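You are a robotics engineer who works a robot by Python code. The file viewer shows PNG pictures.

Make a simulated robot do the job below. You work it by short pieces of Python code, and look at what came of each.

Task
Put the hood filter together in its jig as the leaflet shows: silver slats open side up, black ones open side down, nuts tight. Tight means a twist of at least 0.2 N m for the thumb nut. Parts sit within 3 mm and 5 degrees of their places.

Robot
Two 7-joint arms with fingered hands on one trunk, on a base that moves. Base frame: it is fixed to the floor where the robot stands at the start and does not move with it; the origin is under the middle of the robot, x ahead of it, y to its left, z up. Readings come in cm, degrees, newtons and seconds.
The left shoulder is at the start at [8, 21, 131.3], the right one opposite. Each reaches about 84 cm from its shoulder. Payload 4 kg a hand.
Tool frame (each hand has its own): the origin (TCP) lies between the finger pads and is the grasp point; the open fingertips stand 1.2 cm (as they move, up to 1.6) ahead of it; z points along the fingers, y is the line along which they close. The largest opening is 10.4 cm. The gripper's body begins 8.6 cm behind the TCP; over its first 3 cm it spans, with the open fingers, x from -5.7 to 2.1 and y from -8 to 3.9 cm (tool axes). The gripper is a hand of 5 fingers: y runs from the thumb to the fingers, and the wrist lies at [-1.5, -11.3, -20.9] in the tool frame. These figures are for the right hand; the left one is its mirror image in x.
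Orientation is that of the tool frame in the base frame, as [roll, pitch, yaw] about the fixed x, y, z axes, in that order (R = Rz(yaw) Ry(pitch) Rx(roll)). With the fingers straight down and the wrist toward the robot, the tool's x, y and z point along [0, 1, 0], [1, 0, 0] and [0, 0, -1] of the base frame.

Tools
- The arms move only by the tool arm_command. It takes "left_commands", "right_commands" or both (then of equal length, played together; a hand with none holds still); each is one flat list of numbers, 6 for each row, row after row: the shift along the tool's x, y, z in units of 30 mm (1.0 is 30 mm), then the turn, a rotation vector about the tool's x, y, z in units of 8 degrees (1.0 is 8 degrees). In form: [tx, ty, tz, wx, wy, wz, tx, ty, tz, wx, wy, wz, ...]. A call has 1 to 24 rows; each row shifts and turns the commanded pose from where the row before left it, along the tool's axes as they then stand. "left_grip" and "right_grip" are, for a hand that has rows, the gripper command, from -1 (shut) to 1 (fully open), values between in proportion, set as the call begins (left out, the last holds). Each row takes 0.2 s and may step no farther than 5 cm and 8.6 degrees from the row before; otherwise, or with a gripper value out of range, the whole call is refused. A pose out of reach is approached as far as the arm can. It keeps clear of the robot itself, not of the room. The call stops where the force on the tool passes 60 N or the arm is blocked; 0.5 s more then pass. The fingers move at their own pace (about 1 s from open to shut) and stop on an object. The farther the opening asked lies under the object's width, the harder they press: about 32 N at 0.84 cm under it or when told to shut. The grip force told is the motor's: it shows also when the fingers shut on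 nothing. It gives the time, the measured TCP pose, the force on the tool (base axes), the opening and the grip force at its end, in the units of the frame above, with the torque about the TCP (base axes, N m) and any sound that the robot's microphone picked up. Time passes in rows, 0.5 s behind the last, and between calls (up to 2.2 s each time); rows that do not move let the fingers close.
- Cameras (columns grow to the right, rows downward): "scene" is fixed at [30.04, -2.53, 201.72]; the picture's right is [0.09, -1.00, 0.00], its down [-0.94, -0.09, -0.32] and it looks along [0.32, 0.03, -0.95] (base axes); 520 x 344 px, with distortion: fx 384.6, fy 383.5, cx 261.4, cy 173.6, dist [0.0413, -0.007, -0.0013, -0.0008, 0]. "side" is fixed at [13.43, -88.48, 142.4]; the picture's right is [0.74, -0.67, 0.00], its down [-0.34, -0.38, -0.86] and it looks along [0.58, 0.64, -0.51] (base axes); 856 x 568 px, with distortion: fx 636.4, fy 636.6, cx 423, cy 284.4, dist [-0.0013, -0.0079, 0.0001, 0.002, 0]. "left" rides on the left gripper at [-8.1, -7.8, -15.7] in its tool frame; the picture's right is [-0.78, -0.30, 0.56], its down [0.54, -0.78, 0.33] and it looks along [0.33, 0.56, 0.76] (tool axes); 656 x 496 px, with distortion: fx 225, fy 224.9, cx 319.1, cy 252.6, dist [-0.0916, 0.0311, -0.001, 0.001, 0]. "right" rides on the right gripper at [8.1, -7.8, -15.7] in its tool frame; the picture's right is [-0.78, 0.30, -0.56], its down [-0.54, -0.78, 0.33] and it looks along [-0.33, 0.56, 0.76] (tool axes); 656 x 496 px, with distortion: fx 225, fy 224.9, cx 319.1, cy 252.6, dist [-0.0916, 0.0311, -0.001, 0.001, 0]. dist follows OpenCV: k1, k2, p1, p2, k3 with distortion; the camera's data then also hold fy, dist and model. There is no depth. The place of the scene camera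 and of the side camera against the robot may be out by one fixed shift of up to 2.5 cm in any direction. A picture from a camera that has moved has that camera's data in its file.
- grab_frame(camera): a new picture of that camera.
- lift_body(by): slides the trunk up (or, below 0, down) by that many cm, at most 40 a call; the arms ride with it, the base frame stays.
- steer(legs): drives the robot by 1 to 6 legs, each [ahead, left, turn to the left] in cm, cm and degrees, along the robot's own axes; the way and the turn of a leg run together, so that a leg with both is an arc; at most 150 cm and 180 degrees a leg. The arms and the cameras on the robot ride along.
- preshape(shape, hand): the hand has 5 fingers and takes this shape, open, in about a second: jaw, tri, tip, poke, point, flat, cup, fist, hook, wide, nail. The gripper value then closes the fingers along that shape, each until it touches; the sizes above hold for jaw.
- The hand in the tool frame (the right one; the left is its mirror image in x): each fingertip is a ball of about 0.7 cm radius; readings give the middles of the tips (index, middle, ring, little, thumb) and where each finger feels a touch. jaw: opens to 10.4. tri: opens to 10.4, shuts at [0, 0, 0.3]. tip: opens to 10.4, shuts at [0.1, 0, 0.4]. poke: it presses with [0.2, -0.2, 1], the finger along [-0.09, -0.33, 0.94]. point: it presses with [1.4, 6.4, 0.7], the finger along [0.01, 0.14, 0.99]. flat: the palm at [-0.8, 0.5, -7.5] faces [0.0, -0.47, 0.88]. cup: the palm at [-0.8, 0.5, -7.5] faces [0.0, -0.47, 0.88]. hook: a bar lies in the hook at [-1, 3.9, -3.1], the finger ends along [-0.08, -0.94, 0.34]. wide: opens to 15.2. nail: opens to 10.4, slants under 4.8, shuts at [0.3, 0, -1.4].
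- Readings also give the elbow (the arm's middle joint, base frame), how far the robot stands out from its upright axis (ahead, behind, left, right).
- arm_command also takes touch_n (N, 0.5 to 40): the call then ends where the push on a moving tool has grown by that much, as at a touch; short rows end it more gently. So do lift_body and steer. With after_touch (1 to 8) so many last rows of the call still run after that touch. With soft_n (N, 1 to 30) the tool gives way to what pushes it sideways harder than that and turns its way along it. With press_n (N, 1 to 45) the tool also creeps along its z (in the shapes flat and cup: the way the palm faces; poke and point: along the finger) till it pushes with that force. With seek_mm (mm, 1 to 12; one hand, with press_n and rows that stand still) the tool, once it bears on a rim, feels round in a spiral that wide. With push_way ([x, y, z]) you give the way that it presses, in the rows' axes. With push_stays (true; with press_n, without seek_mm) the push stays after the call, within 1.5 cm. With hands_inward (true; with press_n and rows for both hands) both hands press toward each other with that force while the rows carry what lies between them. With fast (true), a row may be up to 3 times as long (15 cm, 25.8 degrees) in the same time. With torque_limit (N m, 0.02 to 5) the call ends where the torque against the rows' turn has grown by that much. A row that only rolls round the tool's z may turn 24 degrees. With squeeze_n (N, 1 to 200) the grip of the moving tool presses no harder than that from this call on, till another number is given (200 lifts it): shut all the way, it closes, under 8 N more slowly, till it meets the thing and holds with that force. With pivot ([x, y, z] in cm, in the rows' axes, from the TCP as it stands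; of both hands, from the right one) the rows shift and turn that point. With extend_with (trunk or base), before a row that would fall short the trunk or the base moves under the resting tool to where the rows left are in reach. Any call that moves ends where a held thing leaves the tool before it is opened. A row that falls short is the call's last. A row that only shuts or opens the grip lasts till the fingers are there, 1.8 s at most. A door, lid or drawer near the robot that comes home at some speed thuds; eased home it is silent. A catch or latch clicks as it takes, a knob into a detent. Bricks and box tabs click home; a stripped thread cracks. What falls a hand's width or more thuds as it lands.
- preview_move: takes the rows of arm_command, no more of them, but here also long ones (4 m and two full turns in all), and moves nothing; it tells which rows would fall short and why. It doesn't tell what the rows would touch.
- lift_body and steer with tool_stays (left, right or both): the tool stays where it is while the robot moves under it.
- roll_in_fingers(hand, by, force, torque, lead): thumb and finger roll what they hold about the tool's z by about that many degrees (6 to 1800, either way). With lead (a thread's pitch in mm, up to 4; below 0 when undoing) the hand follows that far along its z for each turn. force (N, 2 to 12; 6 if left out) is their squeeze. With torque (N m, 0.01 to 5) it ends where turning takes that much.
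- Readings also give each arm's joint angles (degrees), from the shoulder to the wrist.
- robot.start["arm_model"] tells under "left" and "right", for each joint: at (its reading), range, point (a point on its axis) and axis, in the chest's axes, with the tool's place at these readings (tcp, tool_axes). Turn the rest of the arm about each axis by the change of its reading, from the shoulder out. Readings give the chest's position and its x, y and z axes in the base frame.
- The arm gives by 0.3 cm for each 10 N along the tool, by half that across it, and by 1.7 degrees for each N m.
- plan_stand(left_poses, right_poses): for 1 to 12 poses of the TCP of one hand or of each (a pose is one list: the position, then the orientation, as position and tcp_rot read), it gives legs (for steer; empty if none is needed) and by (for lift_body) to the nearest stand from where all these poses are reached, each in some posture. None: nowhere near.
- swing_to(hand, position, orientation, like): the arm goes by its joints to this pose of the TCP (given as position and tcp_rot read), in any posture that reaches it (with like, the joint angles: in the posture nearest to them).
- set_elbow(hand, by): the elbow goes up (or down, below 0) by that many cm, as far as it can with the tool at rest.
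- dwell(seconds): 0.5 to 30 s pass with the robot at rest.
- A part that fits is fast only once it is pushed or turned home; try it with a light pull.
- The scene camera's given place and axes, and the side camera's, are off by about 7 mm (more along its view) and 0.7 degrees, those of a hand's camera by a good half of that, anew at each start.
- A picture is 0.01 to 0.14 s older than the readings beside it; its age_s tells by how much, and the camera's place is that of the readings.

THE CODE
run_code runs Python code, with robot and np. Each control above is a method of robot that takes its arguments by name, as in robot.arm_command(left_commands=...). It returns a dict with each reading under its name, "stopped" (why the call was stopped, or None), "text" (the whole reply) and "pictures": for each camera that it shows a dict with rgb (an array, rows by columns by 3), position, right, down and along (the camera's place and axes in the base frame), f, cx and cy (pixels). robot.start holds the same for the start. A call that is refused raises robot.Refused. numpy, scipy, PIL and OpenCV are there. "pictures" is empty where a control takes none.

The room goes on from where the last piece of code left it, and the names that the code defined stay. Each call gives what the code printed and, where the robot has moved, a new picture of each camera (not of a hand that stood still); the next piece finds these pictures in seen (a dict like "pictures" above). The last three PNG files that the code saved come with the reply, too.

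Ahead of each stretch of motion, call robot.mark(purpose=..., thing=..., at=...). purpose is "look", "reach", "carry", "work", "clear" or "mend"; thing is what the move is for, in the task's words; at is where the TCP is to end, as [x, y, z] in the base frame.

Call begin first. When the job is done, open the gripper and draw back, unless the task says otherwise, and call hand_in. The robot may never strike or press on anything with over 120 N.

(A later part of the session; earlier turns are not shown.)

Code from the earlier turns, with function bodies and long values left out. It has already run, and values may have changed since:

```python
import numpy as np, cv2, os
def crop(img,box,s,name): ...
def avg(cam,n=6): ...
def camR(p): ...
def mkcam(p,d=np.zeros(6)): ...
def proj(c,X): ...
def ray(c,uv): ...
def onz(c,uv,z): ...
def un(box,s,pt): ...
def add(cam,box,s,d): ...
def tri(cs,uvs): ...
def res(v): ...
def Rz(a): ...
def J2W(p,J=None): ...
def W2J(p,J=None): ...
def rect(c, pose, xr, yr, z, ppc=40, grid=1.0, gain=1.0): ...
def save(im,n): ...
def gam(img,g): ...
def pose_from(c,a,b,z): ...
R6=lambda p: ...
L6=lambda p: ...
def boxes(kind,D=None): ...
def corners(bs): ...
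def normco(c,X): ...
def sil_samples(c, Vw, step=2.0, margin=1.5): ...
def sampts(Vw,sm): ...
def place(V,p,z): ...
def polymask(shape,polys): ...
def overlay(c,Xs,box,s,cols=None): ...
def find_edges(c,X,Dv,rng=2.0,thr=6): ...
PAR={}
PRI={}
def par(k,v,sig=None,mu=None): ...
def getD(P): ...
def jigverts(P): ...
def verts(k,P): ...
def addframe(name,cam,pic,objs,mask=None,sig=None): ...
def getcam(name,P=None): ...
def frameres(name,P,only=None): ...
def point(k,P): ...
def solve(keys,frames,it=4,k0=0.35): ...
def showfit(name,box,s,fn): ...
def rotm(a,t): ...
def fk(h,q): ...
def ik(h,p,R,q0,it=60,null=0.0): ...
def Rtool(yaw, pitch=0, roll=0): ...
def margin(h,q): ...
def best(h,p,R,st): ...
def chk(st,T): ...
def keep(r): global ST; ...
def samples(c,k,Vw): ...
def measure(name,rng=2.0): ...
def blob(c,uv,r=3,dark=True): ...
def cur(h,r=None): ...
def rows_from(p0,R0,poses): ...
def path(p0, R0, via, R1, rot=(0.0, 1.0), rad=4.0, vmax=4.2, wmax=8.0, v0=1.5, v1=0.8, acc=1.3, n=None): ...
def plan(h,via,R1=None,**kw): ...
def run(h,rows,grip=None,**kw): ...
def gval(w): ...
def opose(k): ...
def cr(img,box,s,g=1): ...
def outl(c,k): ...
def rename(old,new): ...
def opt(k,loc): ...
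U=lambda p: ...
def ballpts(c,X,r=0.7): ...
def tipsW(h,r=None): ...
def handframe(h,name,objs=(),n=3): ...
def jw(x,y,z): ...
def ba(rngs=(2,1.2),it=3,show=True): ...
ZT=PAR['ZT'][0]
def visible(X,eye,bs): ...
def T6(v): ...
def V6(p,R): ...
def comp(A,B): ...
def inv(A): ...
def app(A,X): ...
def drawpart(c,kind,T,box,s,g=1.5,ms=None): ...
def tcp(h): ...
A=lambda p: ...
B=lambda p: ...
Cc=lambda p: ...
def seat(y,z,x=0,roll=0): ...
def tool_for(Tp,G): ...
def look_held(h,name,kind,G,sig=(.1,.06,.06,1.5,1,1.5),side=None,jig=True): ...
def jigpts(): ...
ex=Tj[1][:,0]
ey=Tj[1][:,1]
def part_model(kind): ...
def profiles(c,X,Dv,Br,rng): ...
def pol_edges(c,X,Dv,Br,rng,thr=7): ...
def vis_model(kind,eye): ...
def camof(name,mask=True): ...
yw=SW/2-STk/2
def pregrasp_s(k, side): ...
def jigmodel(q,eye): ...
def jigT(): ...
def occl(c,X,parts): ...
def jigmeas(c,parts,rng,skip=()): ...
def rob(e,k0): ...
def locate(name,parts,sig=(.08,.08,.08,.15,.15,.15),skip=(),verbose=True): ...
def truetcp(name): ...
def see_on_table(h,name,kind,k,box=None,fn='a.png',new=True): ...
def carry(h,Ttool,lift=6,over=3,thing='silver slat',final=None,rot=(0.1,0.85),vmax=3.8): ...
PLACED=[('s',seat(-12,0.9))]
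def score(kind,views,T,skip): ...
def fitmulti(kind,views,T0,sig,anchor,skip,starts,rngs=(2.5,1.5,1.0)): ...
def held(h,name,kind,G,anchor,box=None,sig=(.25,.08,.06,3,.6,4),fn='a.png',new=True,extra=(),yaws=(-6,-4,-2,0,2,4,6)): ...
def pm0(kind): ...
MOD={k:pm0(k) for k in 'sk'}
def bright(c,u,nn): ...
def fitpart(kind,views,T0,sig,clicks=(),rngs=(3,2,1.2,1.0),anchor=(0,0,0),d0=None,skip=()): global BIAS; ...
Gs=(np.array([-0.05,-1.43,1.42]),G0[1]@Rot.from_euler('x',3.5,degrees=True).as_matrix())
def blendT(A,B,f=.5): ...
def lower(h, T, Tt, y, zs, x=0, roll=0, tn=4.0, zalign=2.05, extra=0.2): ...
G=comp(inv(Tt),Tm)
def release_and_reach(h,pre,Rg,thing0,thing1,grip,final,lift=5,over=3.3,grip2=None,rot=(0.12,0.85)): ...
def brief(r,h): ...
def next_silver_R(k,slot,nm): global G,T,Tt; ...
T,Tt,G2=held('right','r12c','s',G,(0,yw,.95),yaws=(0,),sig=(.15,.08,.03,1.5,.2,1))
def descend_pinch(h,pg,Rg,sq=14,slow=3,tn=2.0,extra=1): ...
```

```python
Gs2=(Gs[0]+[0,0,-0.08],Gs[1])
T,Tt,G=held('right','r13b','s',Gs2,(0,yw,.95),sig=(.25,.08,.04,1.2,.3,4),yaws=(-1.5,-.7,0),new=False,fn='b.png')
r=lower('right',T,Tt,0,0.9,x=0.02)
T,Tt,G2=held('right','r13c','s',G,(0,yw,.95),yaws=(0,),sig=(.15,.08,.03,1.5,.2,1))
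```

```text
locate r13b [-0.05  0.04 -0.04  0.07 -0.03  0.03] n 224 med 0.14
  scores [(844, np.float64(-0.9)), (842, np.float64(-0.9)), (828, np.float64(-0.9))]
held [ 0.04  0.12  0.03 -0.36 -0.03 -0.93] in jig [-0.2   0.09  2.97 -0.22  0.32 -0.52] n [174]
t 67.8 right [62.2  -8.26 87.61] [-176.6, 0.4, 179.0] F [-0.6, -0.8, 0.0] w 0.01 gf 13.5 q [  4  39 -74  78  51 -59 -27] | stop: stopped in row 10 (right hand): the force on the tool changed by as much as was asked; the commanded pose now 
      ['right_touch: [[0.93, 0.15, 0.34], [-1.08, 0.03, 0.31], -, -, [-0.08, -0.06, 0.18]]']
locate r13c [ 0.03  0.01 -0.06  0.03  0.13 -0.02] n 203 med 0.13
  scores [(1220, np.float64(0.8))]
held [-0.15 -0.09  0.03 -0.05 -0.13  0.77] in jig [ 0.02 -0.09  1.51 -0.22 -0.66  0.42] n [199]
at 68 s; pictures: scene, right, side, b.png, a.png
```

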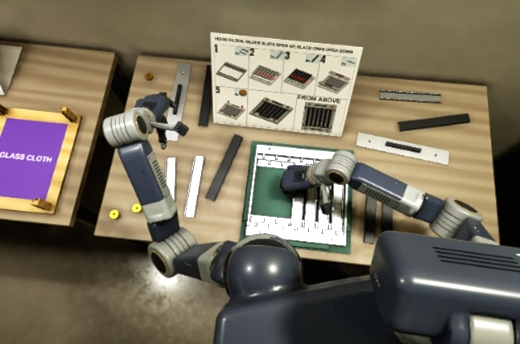

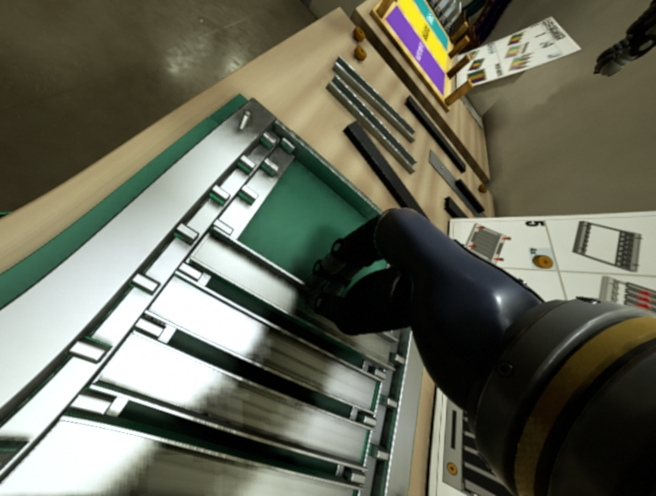

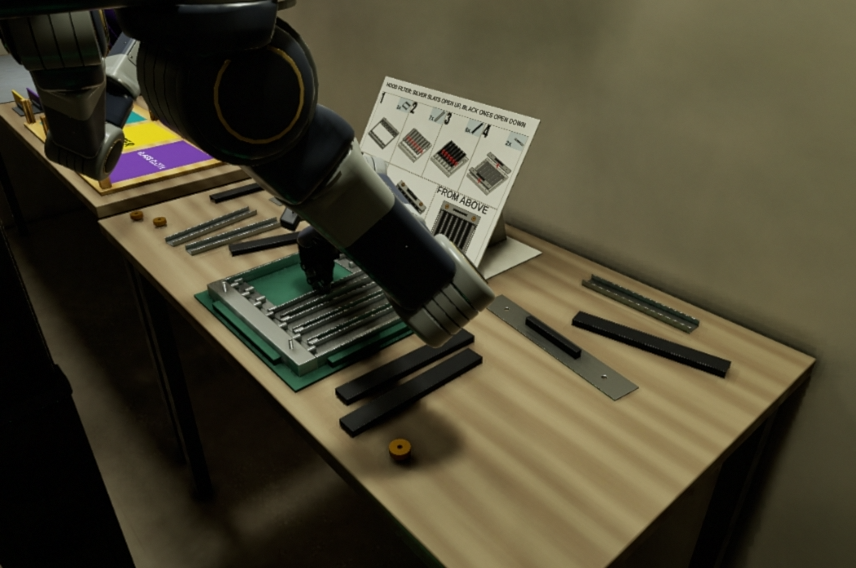

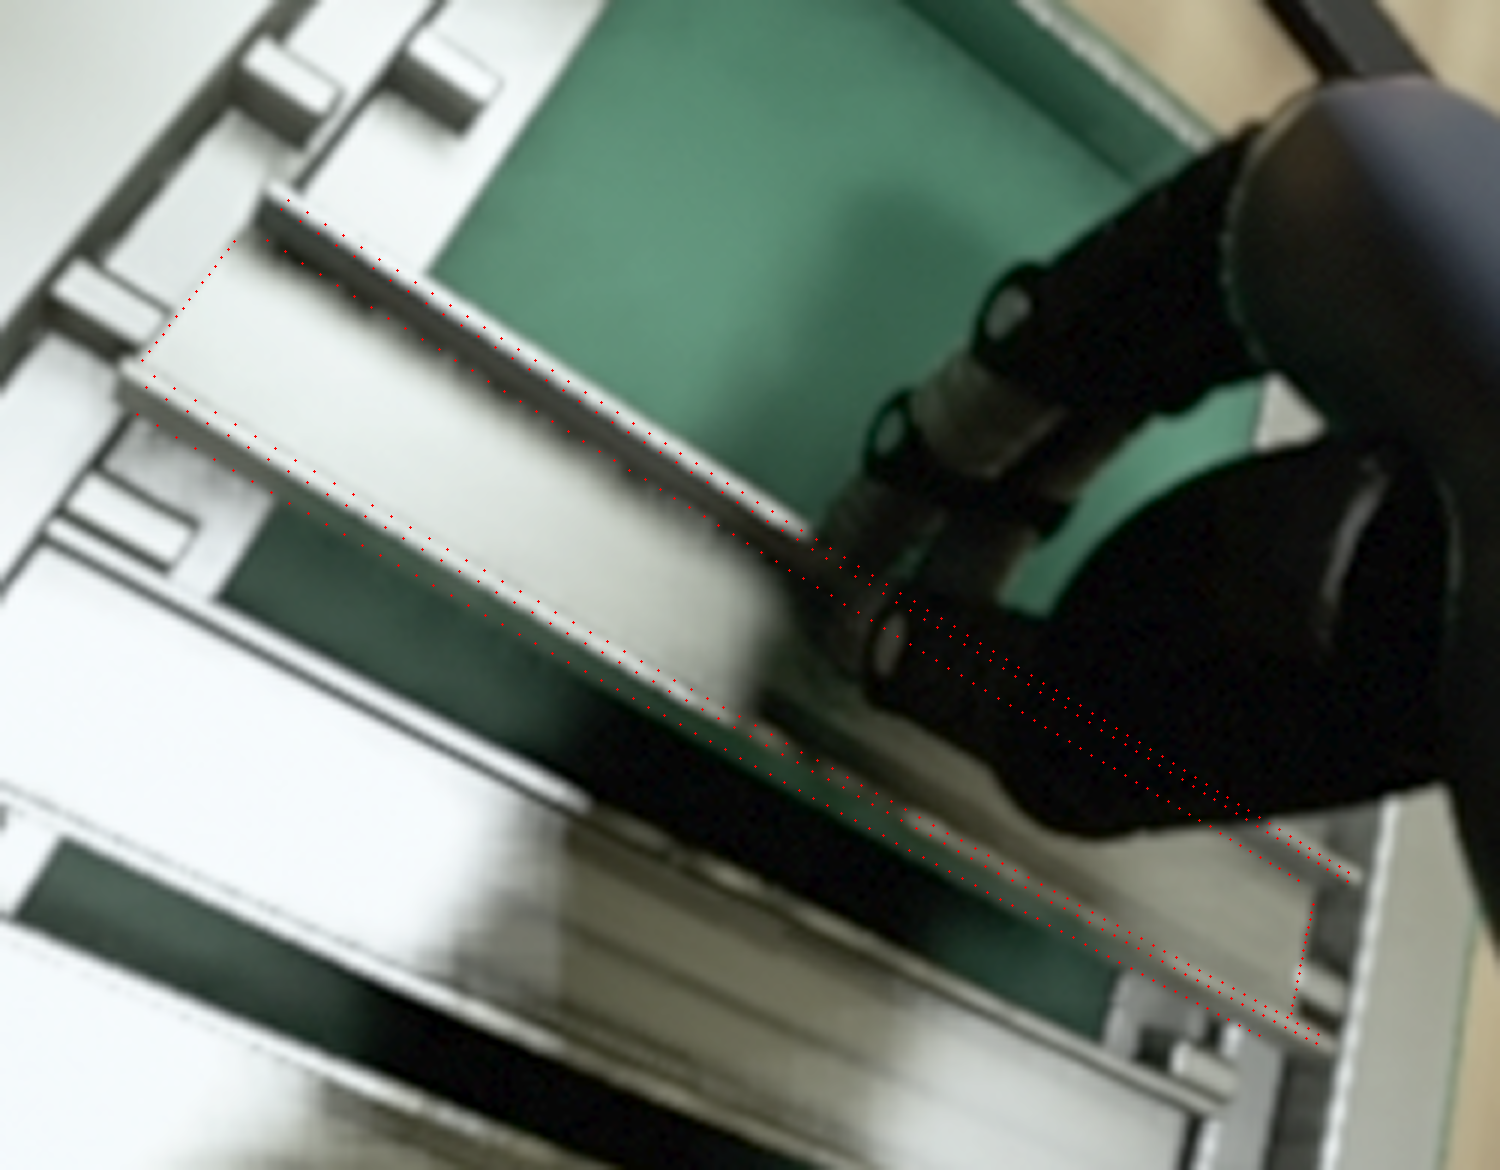

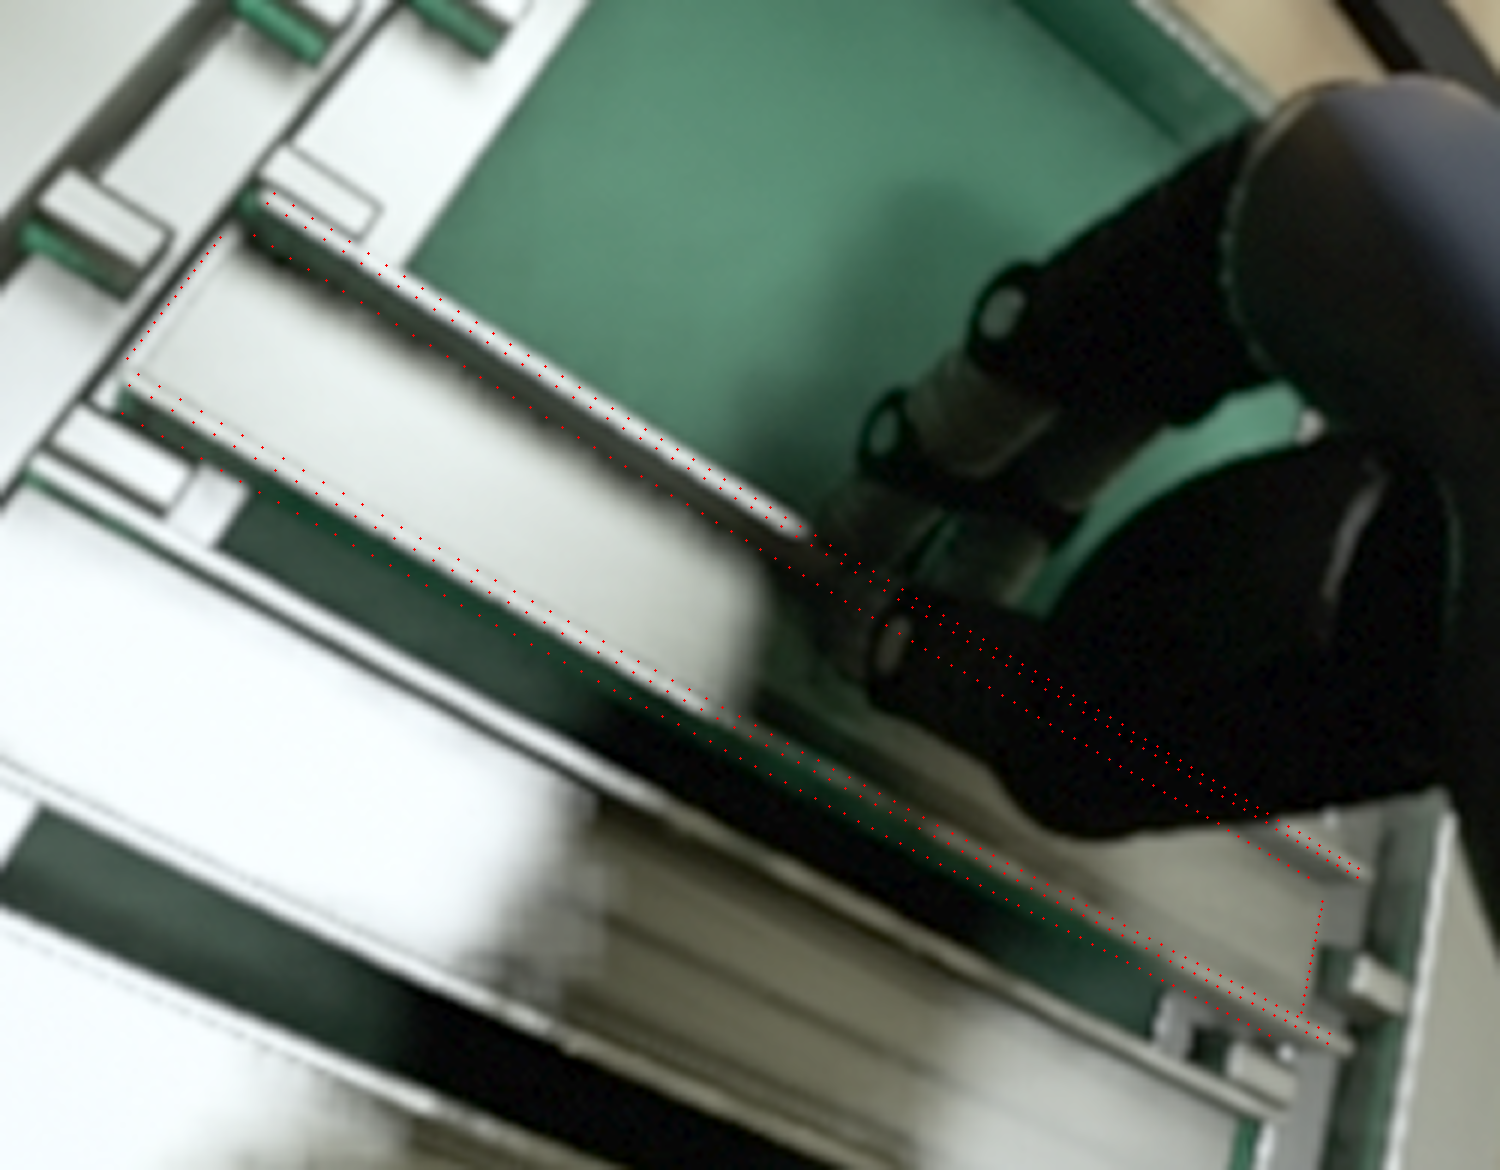

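```python
robot.mark(purpose='carry',thing='silver slat',at=[62.0,-8.2,87.2])
p0,R0=cur('right')
poses=[(p0-0.1*ex+0.03*ey,R0),(p0-0.18*ex+0.05*ey+[0,0,-0.05],R0)]+[(p0-0.18*ex+0.05*ey+[0,0,-0.05-0.1*i],R0) for i in range(1,8)]
r=run('right',rows_from(p0,R0,poses),touch_n=5.0)
T,Tt,G2=held('right','r13d','s',G,(0,yw,.95),yaws=(0,),sig=(.05,.08,.03,1.5,.2,1))
```

```text
t 69.8 right [62.08 -8.22 87.3 ] [-176.7, 0.3, 179.1] F [0.4, -1.4, 0.5] w 0.01 gf 13.8 q [  4  38 -74  78  51 -59 -27] | stop: stopped in row 7 (right hand): the force on the tool changed by as much as was asked; the commanded pose now l
      ['right_touch: [[0.94, 0.15, 0.38], [-1.01, 0.03, 0.22], -, -, [-0.02, -0.2, 0.28]]']
locate r13d [0.01 0.02 0.16 0.   0.12 0.03] n 206 med 0.16
  scores [(841, np.float64(0.0))]
held [-0.14 -0.12 -0.01  0.41  0.12  0.  ] in jig [-0.06  0.01  0.96  0.34 -0.29 -0.3 ] n [153]
at 70 s; pictures: scene, side, a.png
```

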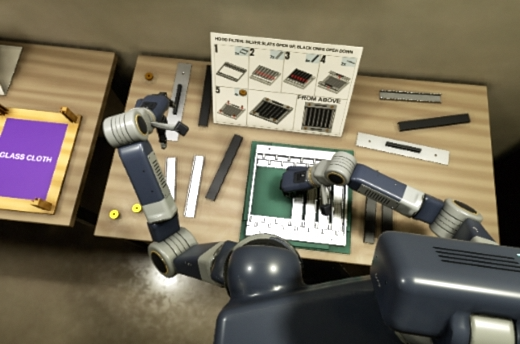

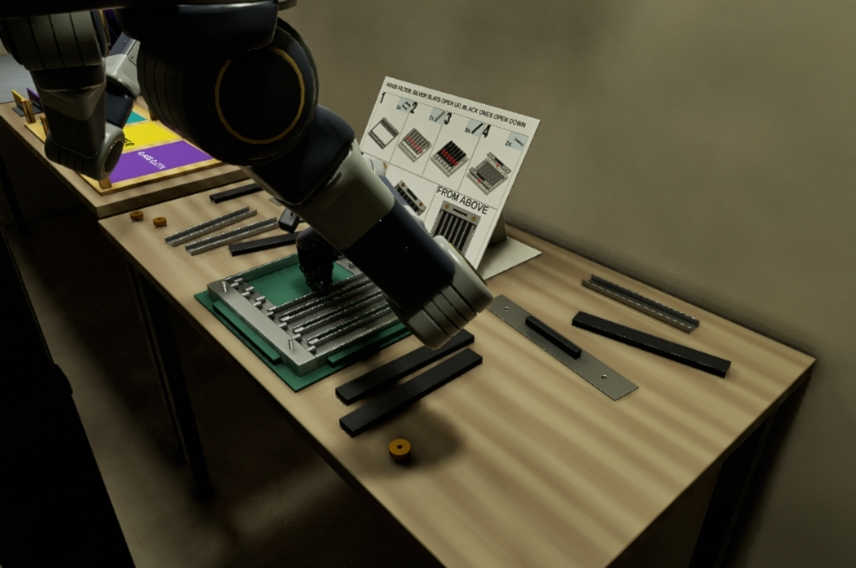

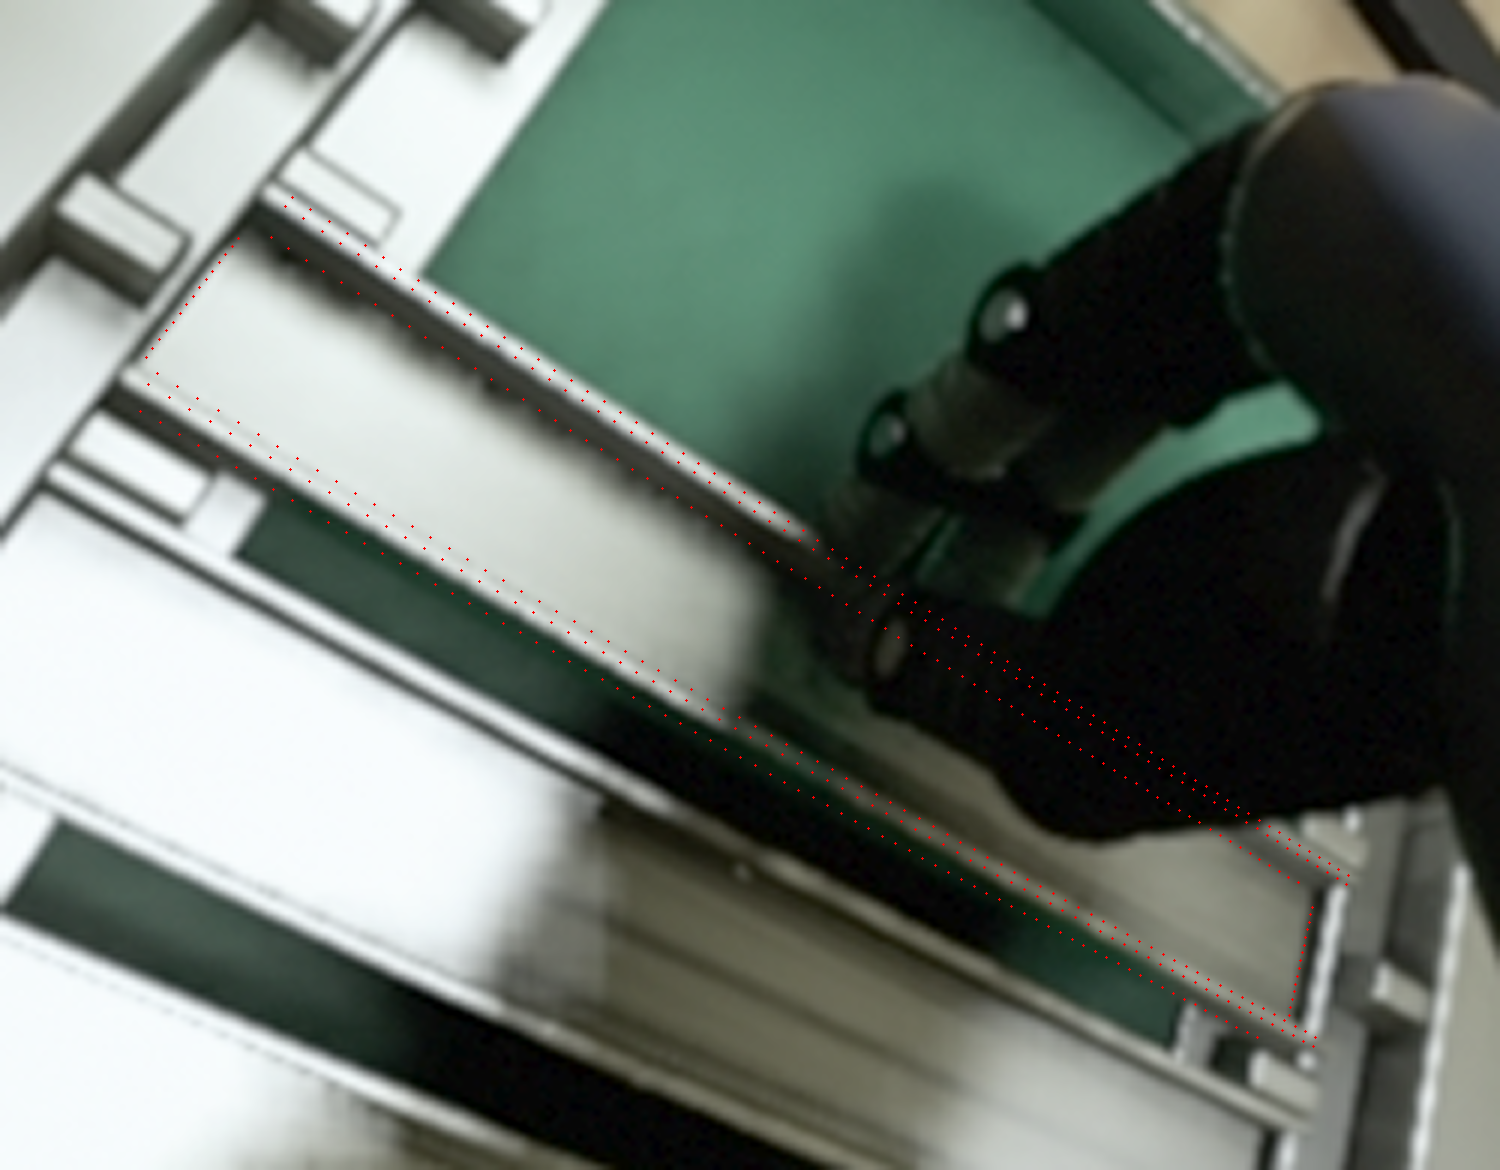

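```python
PLACED.append(('s',seat(0,0.9)))
def plan2(specR,specL):
    out={};n=0
    for h,(via,R1,kw) in (('right',specR),('left',specL)): n=max(n,len(path(*cur(h),via,R1,**kw)))
    for h,(via,R1,kw) in (('right',specR),('left',specL)): out[h+'_commands']=rows_from(*cur(h),path(*cur(h),via,R1,n=n,**kw))
    return out
PAR['s4'][2]-=180 if PAR['s4'][2]>0 else 0; PRI['s4']=(PAR['s4'].copy(),PRI['s4'][1])
ps4=pregrasp_s('s4',1);R4=Rtool(180+PAR['s4'][2],0,3.5);print(ps4,V6(ps4,R4),V6(*tool_for(seat(0,.9),Gs)))
ps5=pregrasp_s('s5',-1);R5=Rtool(PAR['s5'][2],0,3.5);print(ps5)
p0,R0=cur('right')
a=plan2(([p0+[0,0,6],[72,-41,94],ps4+[0,0,6],ps4+[0,0,2]],R4,dict(rot=(.1,.85),rad=[4,14,3.6],v0=.7,vmax=4.5)),([ps5+[0,0,7],ps5+[0,0,2.0]],R5,dict(rot=(0,.9),rad=4.5)))
print(len(a['right_commands'])//6);print(robot.preview_move(**a)['text'])
```

```text
[100.31 -45.24  86.42] [ 100.31  -45.24   86.42 -176.5     0.     89.74] [  62.14   -8.14   87.22 -176.5     0.    178.42]
[62.59 21.6  86.42]
19
every row is in reach
left fingertips at the last pose, as now bent (base frame): [[61.6, 15.7, 87.8], [63.3, 15.6, 87.7], [65.0, 15.4, 88.1], [66.5, 15.6, 90.0], [62.5, 27.4, 88.7]]
right fingertips at the last pose, as now bent (base frame): [[100.8, -44.3, 87.9], [100.8, -46.2, 88.0], [100.3, -47.7, 94.9], [100.3, -48.9, 95.3], [99.7, -45.2, 88.1]]
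at 70 s; pictures: scene, side
```

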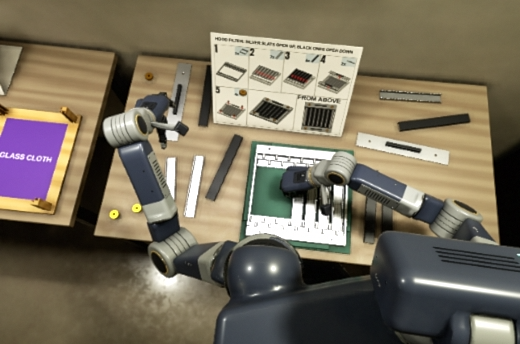

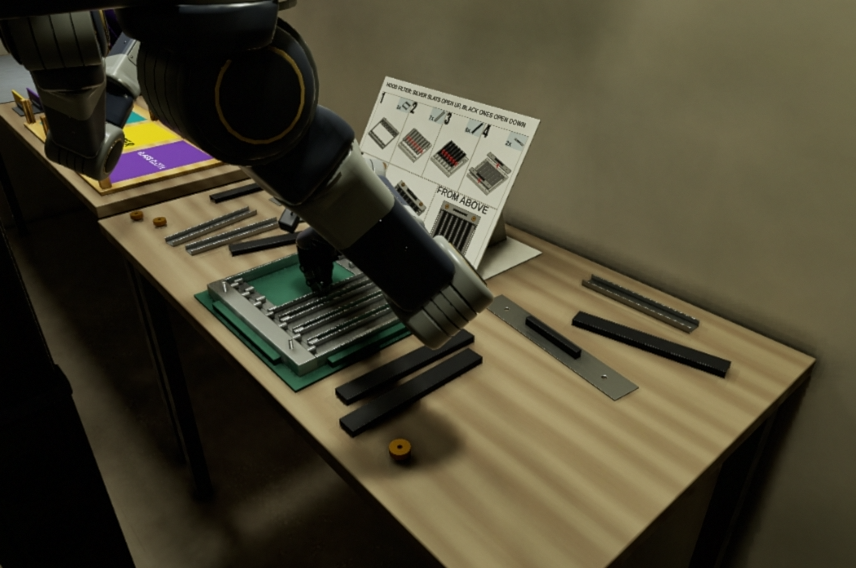

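```python
R4=Rtool(180+PAR['s4'][2])
p0,R0=cur('right')
poses=path(p0,R0,[p0+[0,0,6],[72,-41,94],ps4+[0,0,6],ps4+[0,0,2]],R4,rot=(.1,.85),rad=[4,14,3.6],v0=.7,vmax=4.5)
print(robot.preview_move(right_commands=rows_from(p0,R0,poses+[(ps4-[0,0,.2],R4)]))['text'])
robot.mark(purpose='clear',thing='silver slat',at=[float(x) for x in p0+[0,0,5]])
run('right',[0]*6,gval(1.1))
robot.mark(purpose='reach',thing='silver slat',at=[float(x) for x in ps4])
r=run('right',plan('right',[p0+[0,0,6],[72,-41,94],ps4+[0,0,6],ps4+[0,0,2]],R4,rot=(.1,.85),rad=[4,14,3.6],v0=.7,vmax=4.5))
print(r['chest position'])
T,d,n=see_on_table('right','r14a','s','s4',(150,205,420,400),'b.png')
sp=avg('side',4);addframe('sideT','side',sp,[]);cs=getcam('sideT')
X=np.vstack([app(Tp,MOD[k][0][vis_model(k,app(inv(Tp),cs['t']))]) for k,Tp in PLACED]);cs['rgb']=gam(cs['rgb'],1.3)
save(overlay(cs,[X[::2]],(240,245,440,375),8),'a.png')
```

```text
every row is in reach
right fingertips at the last pose, as now bent (base frame): [[100.9, -44.3, 85.7], [100.9, -46.2, 85.8], [100.0, -47.7, 92.7], [99.9, -48.9, 93.1], [99.8, -45.2, 85.9]]
t 71.9 right [62.08 -8.26 87.3 ] [-176.7, 0.4, 179.1] F [0.6, 0.6, 1.0] w 1.02 gf 0.0 q [  4  38 -74  78  51 -59 -27] | stop: 
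      ['right_mean force: [0.12, -0.41, 0.13]']
t 76.7 right [100.39 -45.2   88.34] [-179.8, -0.1, 89.9] F [0.5, -0.3, -0.3] w 1.02 gf 0.0 q [ 10  63 -46  15  40 -37   3] | stop: 
[26.46, -22.16, 131.33]
seen s4 [-0.2   0.13 -0.01  0.01  0.01 -0.5 ] [ 99.12 -45.03  84.98   0.01   0.01 -90.75] n 201
at 77 s; pictures: scene, right, side, b.png, a.png
```

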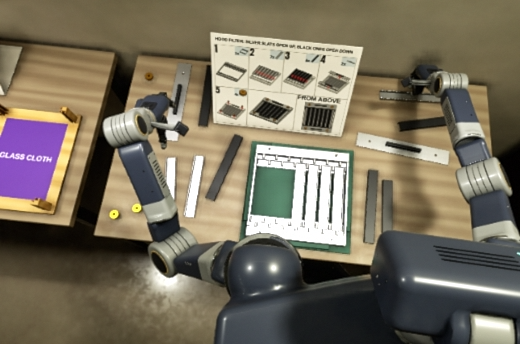

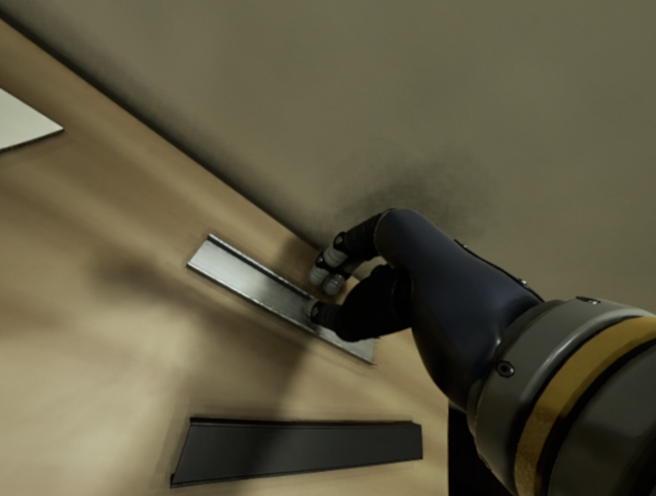

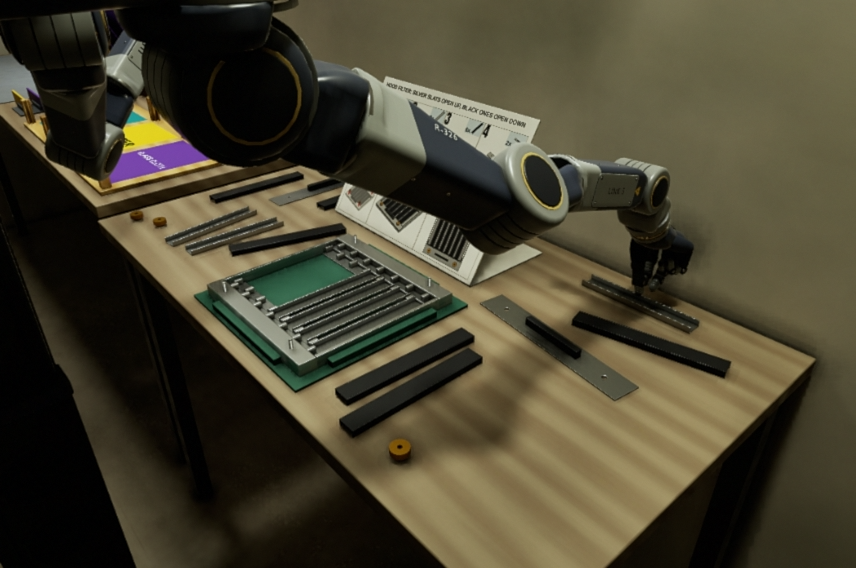

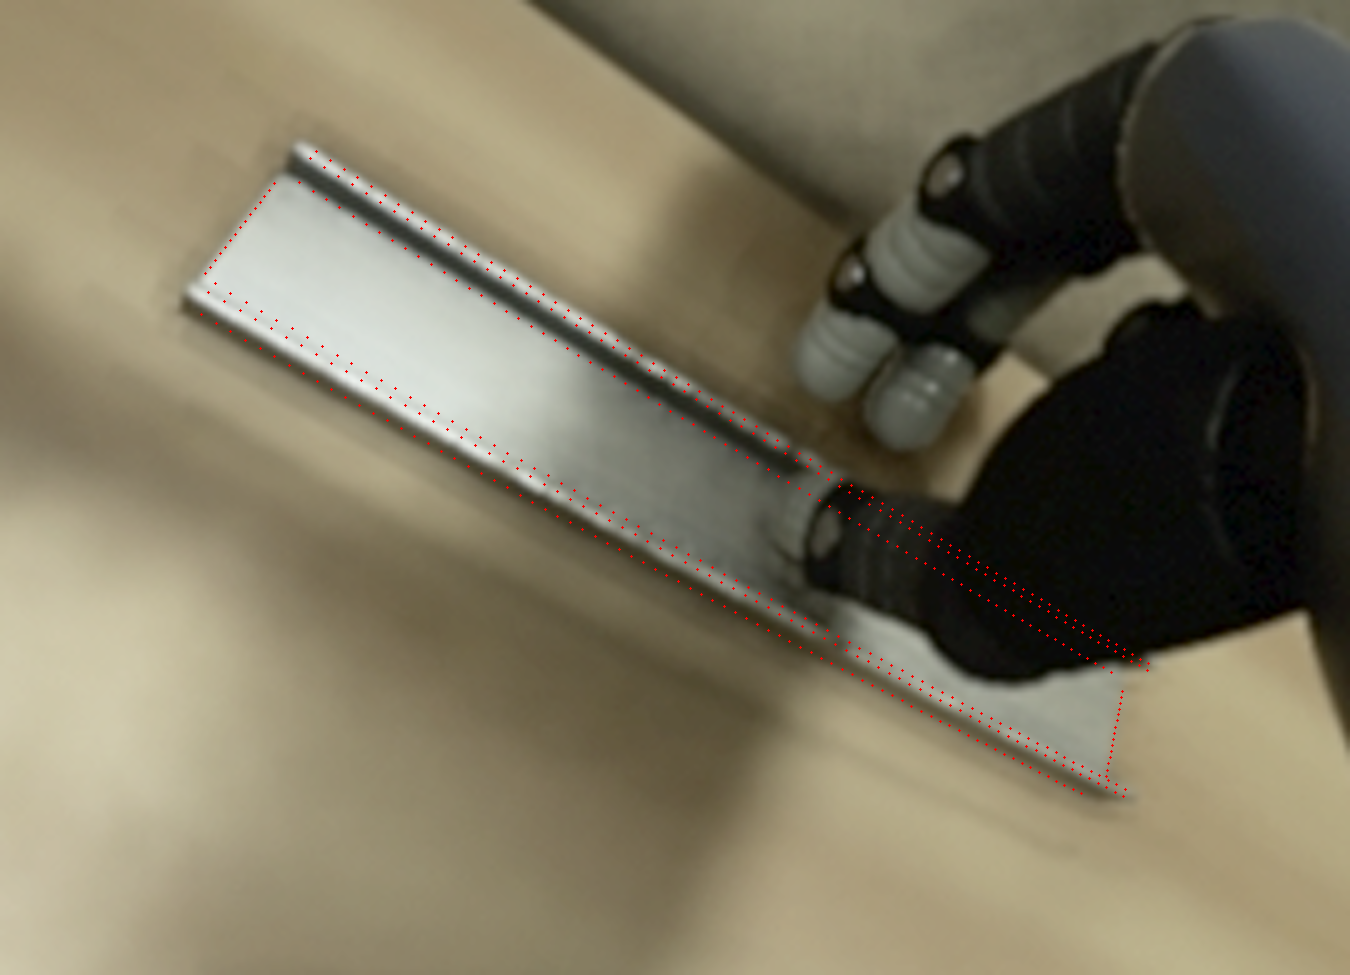

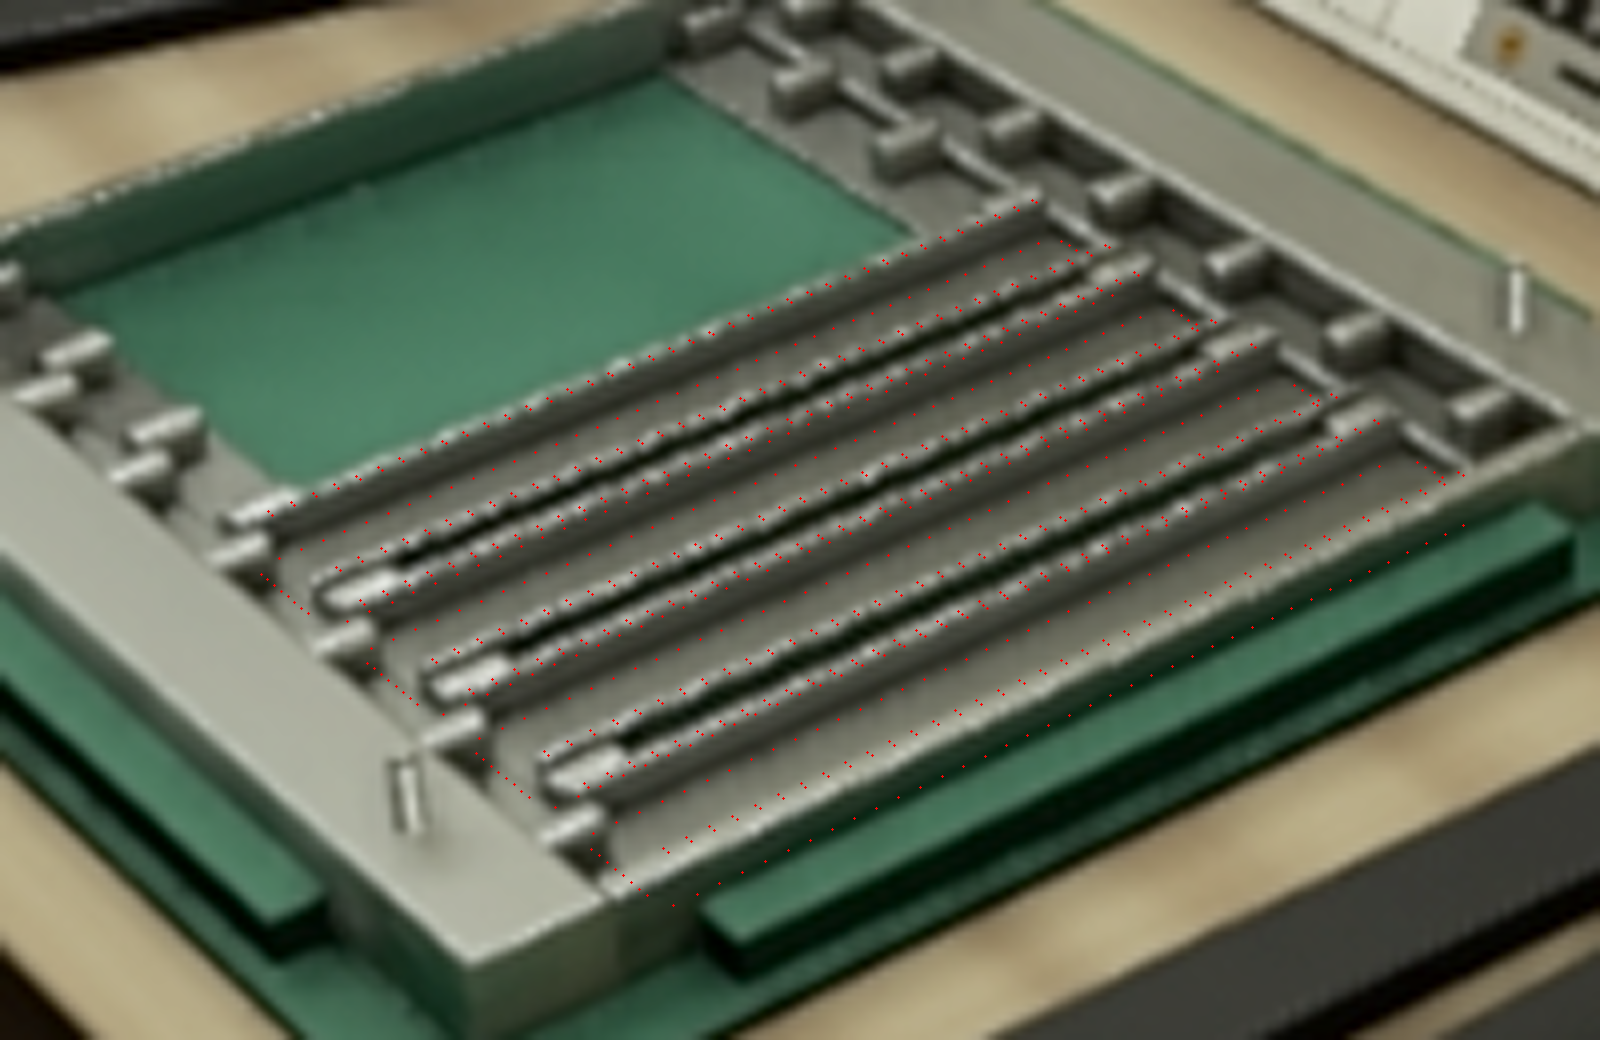

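```python
LQ=[PAR['P'+k] for k in('leafL','leafR','leafTR','leafTL')]
LP=np.array([(LQ[0]*(1-a)+LQ[1]*a)*(1-b)+(LQ[3]*(1-a)+LQ[2]*a)*b for a in np.linspace(0,1,60) for b in np.linspace(0,1,45)])
from scipy.spatial import cKDTree
LT=cKDTree(LP)
def handpts(h,wid=3.):
    s=1 if h=='right' else -1
    P=[(x*s,y,z) for x in(-5.7,-2,2.2) for (y,z) in((-8,-8.6),(3.9,-8.6),(-8,-12),(3.9,-11),(wid/2+3,-4),(-wid/2-3.5,-5))]+[(x*s,y,z) for x in(-1.6,1.6) for (y,z) in((wid/2+1.4,.5),(-wid/2-1.6,.5),(wid/2+2.3,-1.5))]
    P+=[(8.1*s+a,-7.8+b,-15.7+c_) for a in(-2,2) for b in(-2,2) for c_ in(-3,1.5)]+[(-1.5*s+a,-11.3+b,-20.9+c_) for a in(-4.5,4.5) for b in(-4.5,4.5) for c_ in(-4,4)]
    return np.array(P,float)
def clearance(h,poses,held_pts=None,wid=3.):
    P=handpts(h,wid); P=P if held_pts is None else np.vstack([P,held_pts])
    return round(min(LT.query(app(T_,P))[0].min() for T_ in poses),1)
T=T6([99.12,-45.03,ZT,0,0,-90.6])
pg=app(T,[0,yw+0.03,1.43]);Rg=Rtool(180-90.6)
if descend_pinch('right',pg,Rg):
    p0,R0=cur('right');tg,Rt=tool_for(seat(4,2.9,-.04),Gs)
    poses=path(p0,R0,[p0+[0,0,6],[71,-40,93.5],tg+[0,0,3.3],tg],Rt,rot=(.15,.82),rad=[4.5,16,3],v0=.7,v1=.6,vmax=4.2)
    cl=clearance('right',poses,app(Gs,corners([(-10,10,-1.4,1.4,0,1.2)])));print('clearance',cl,len(poses))
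    if cl>4:
        robot.mark(purpose='carry',thing='silver slat',at=[float(x) for x in tg-[0,0,2]])
        run('right',rows_from(p0,R0,poses))
        T,Tt,G=held('right','r14b','s',(Gs[0]+[0,0,-.05],Gs[1]),(0,yw,.95),sig=(.25,.08,.04,1.5,.3,4),yaws=(-5,-3,-1.5,0,1.5,3))
```

```text
t 78.8 right [100.52 -44.93  86.5 ] [-179.6, -0.3, 89.4] F [-0.3, -0.1, 0.4] w 1.2 gf 0.0 q [  5  65 -42   3  44 -31  -3] | stop: stopped in row 8 (right hand): the force on the tool changed by as much as was asked; the commanded pose now l
t 80.6 right [100.49 -44.97  86.53] [-179.6, -0.2, 89.4] F [0.7, -1.0, 0.2] w 0.04 gf 14.2 q [  6  65 -43   5  43 -32  -2] | stop: 
      ['right_mean force: [0.19, 0.12, 0.14]', 'right_touch: [[0.87, -0.08, 0.34], [-0.89, -0.1, 0.34], -, -, [-0.1, -0.24, 0.27]]']
clearance 8.9 20
t 85.8 right [62.24 -4.18 88.86] [-176.3, 0.5, 178.2] F [-0.1, -0.2, -0.5] w 0.04 gf 14.1 q [ -6  42 -70  73  50 -59 -21] | stop: 
      ['right_touch: [[0.79, 0.05, 0.39], [-0.85, -0.08, 0.38], -, -, [-0.03, -0.17, 0.24]]']
locate r14b [ 0.01  0.02  0.05 -0.02  0.04 -0.07] n 186 med 0.15
  scores [(1326, np.float64(-2.3)), (1325, np.float64(-2.3)), (1325, np.float64(-2.3)), (1083, np.float64(-2.5)), (259, np.float64(1.2)), (170, np.float64(4.2))]
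held [-0.04 -0.06  0.04 -0.12 -0.19 -2.28] in jig [-0.03  3.91  2.6  -0.31 -0.77 -2.46] n [233]
at 86 s; pictures: scene, right, side, a.png
```

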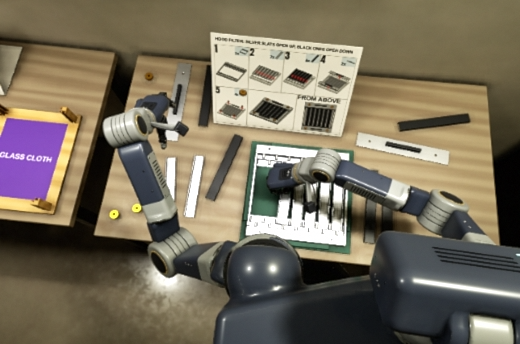

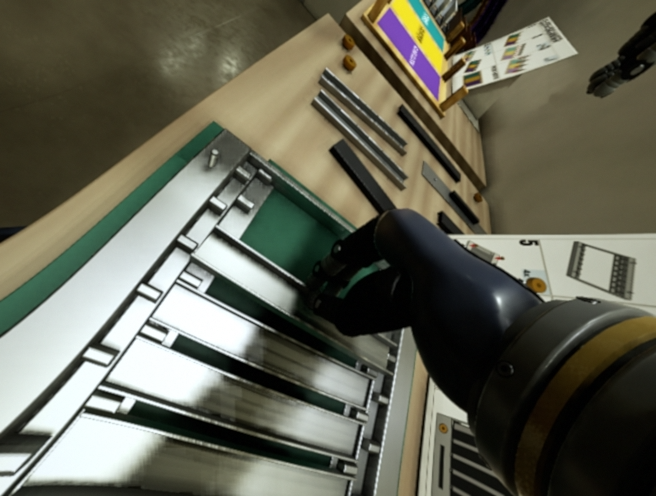

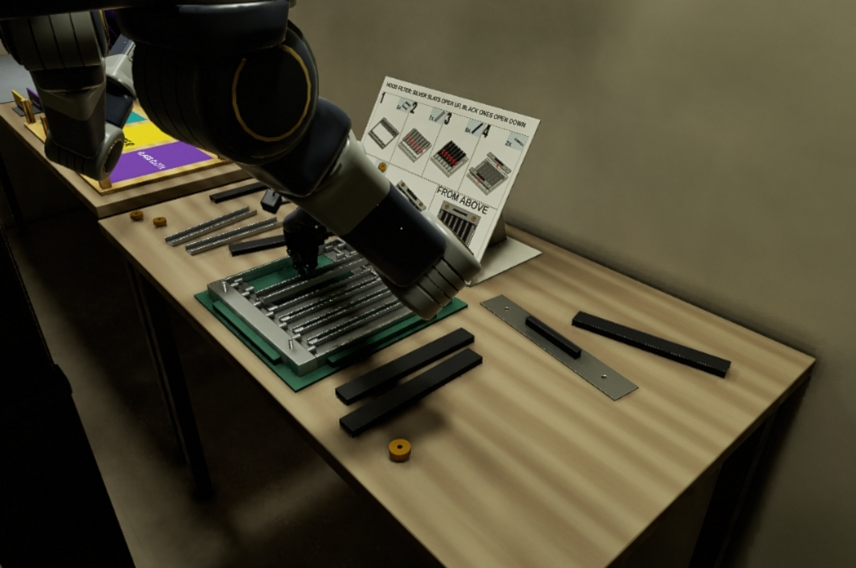

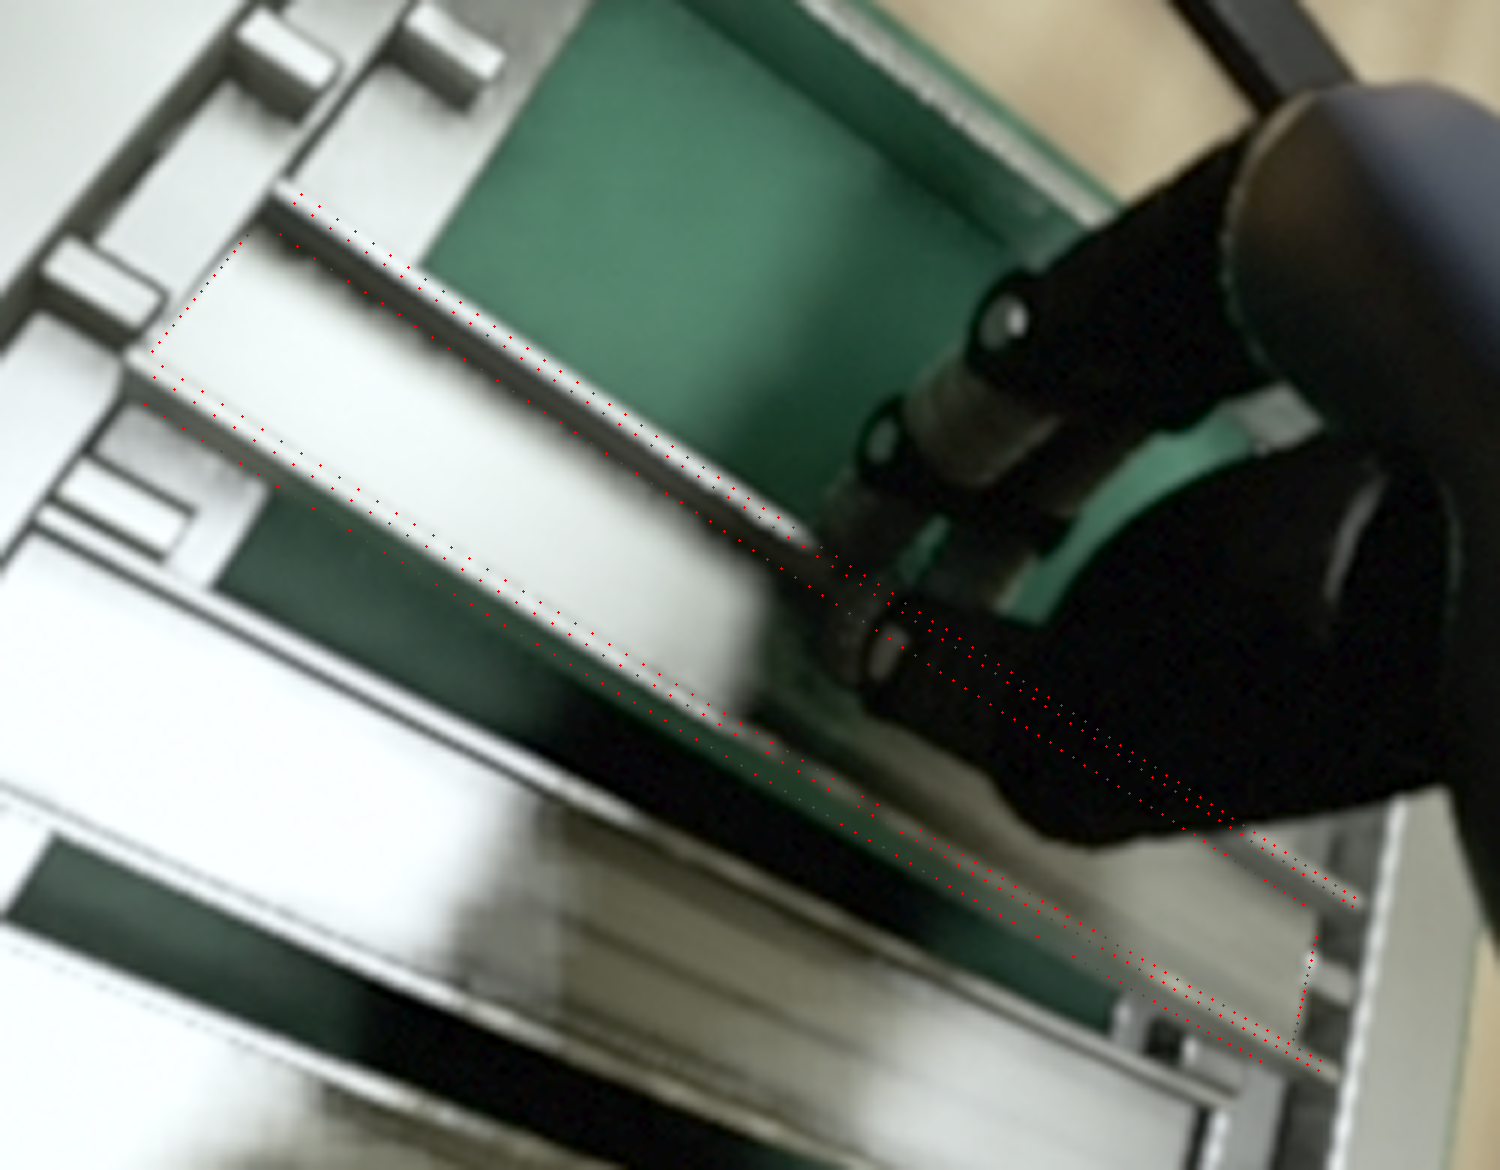

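```python
r=lower('right',T,Tt,4,0.9,x=-0.04,tn=5)
T,Tt,G2=held('right','r14c','s',G,(0,yw,.95),yaws=(0,),sig=(.05,.08,.03,1.5,.2,1))
```

```text
t 88.2 right [62.18 -4.07 87.44] [-176.5, -0.6, -179.2] F [0.1, -1.2, -0.1] w 0.04 gf 13.6 q [ -7  42 -69  69  54 -57 -27] | stop: stopped in row 9 (right hand): the force on the tool changed by as much as was asked; the commanded pose now l
      ['right_touch: [[0.81, 0.04, 0.22], [-0.99, -0.09, 0.38], -, -, [-0.09, -0.12, 0.29]]']
locate r14c [ 0.07  0.05  0.1   0.08  0.07 -0.1 ] n 181 med 0.13
  scores [(1351, np.float64(-0.0))]
held [-0.01 -0.13 -0.02  0.8   0.09 -0.02] in jig [0.   3.97 1.14 0.72 0.42 0.19] n [223]
at 88 s; pictures: scene, right, side, a.png
```

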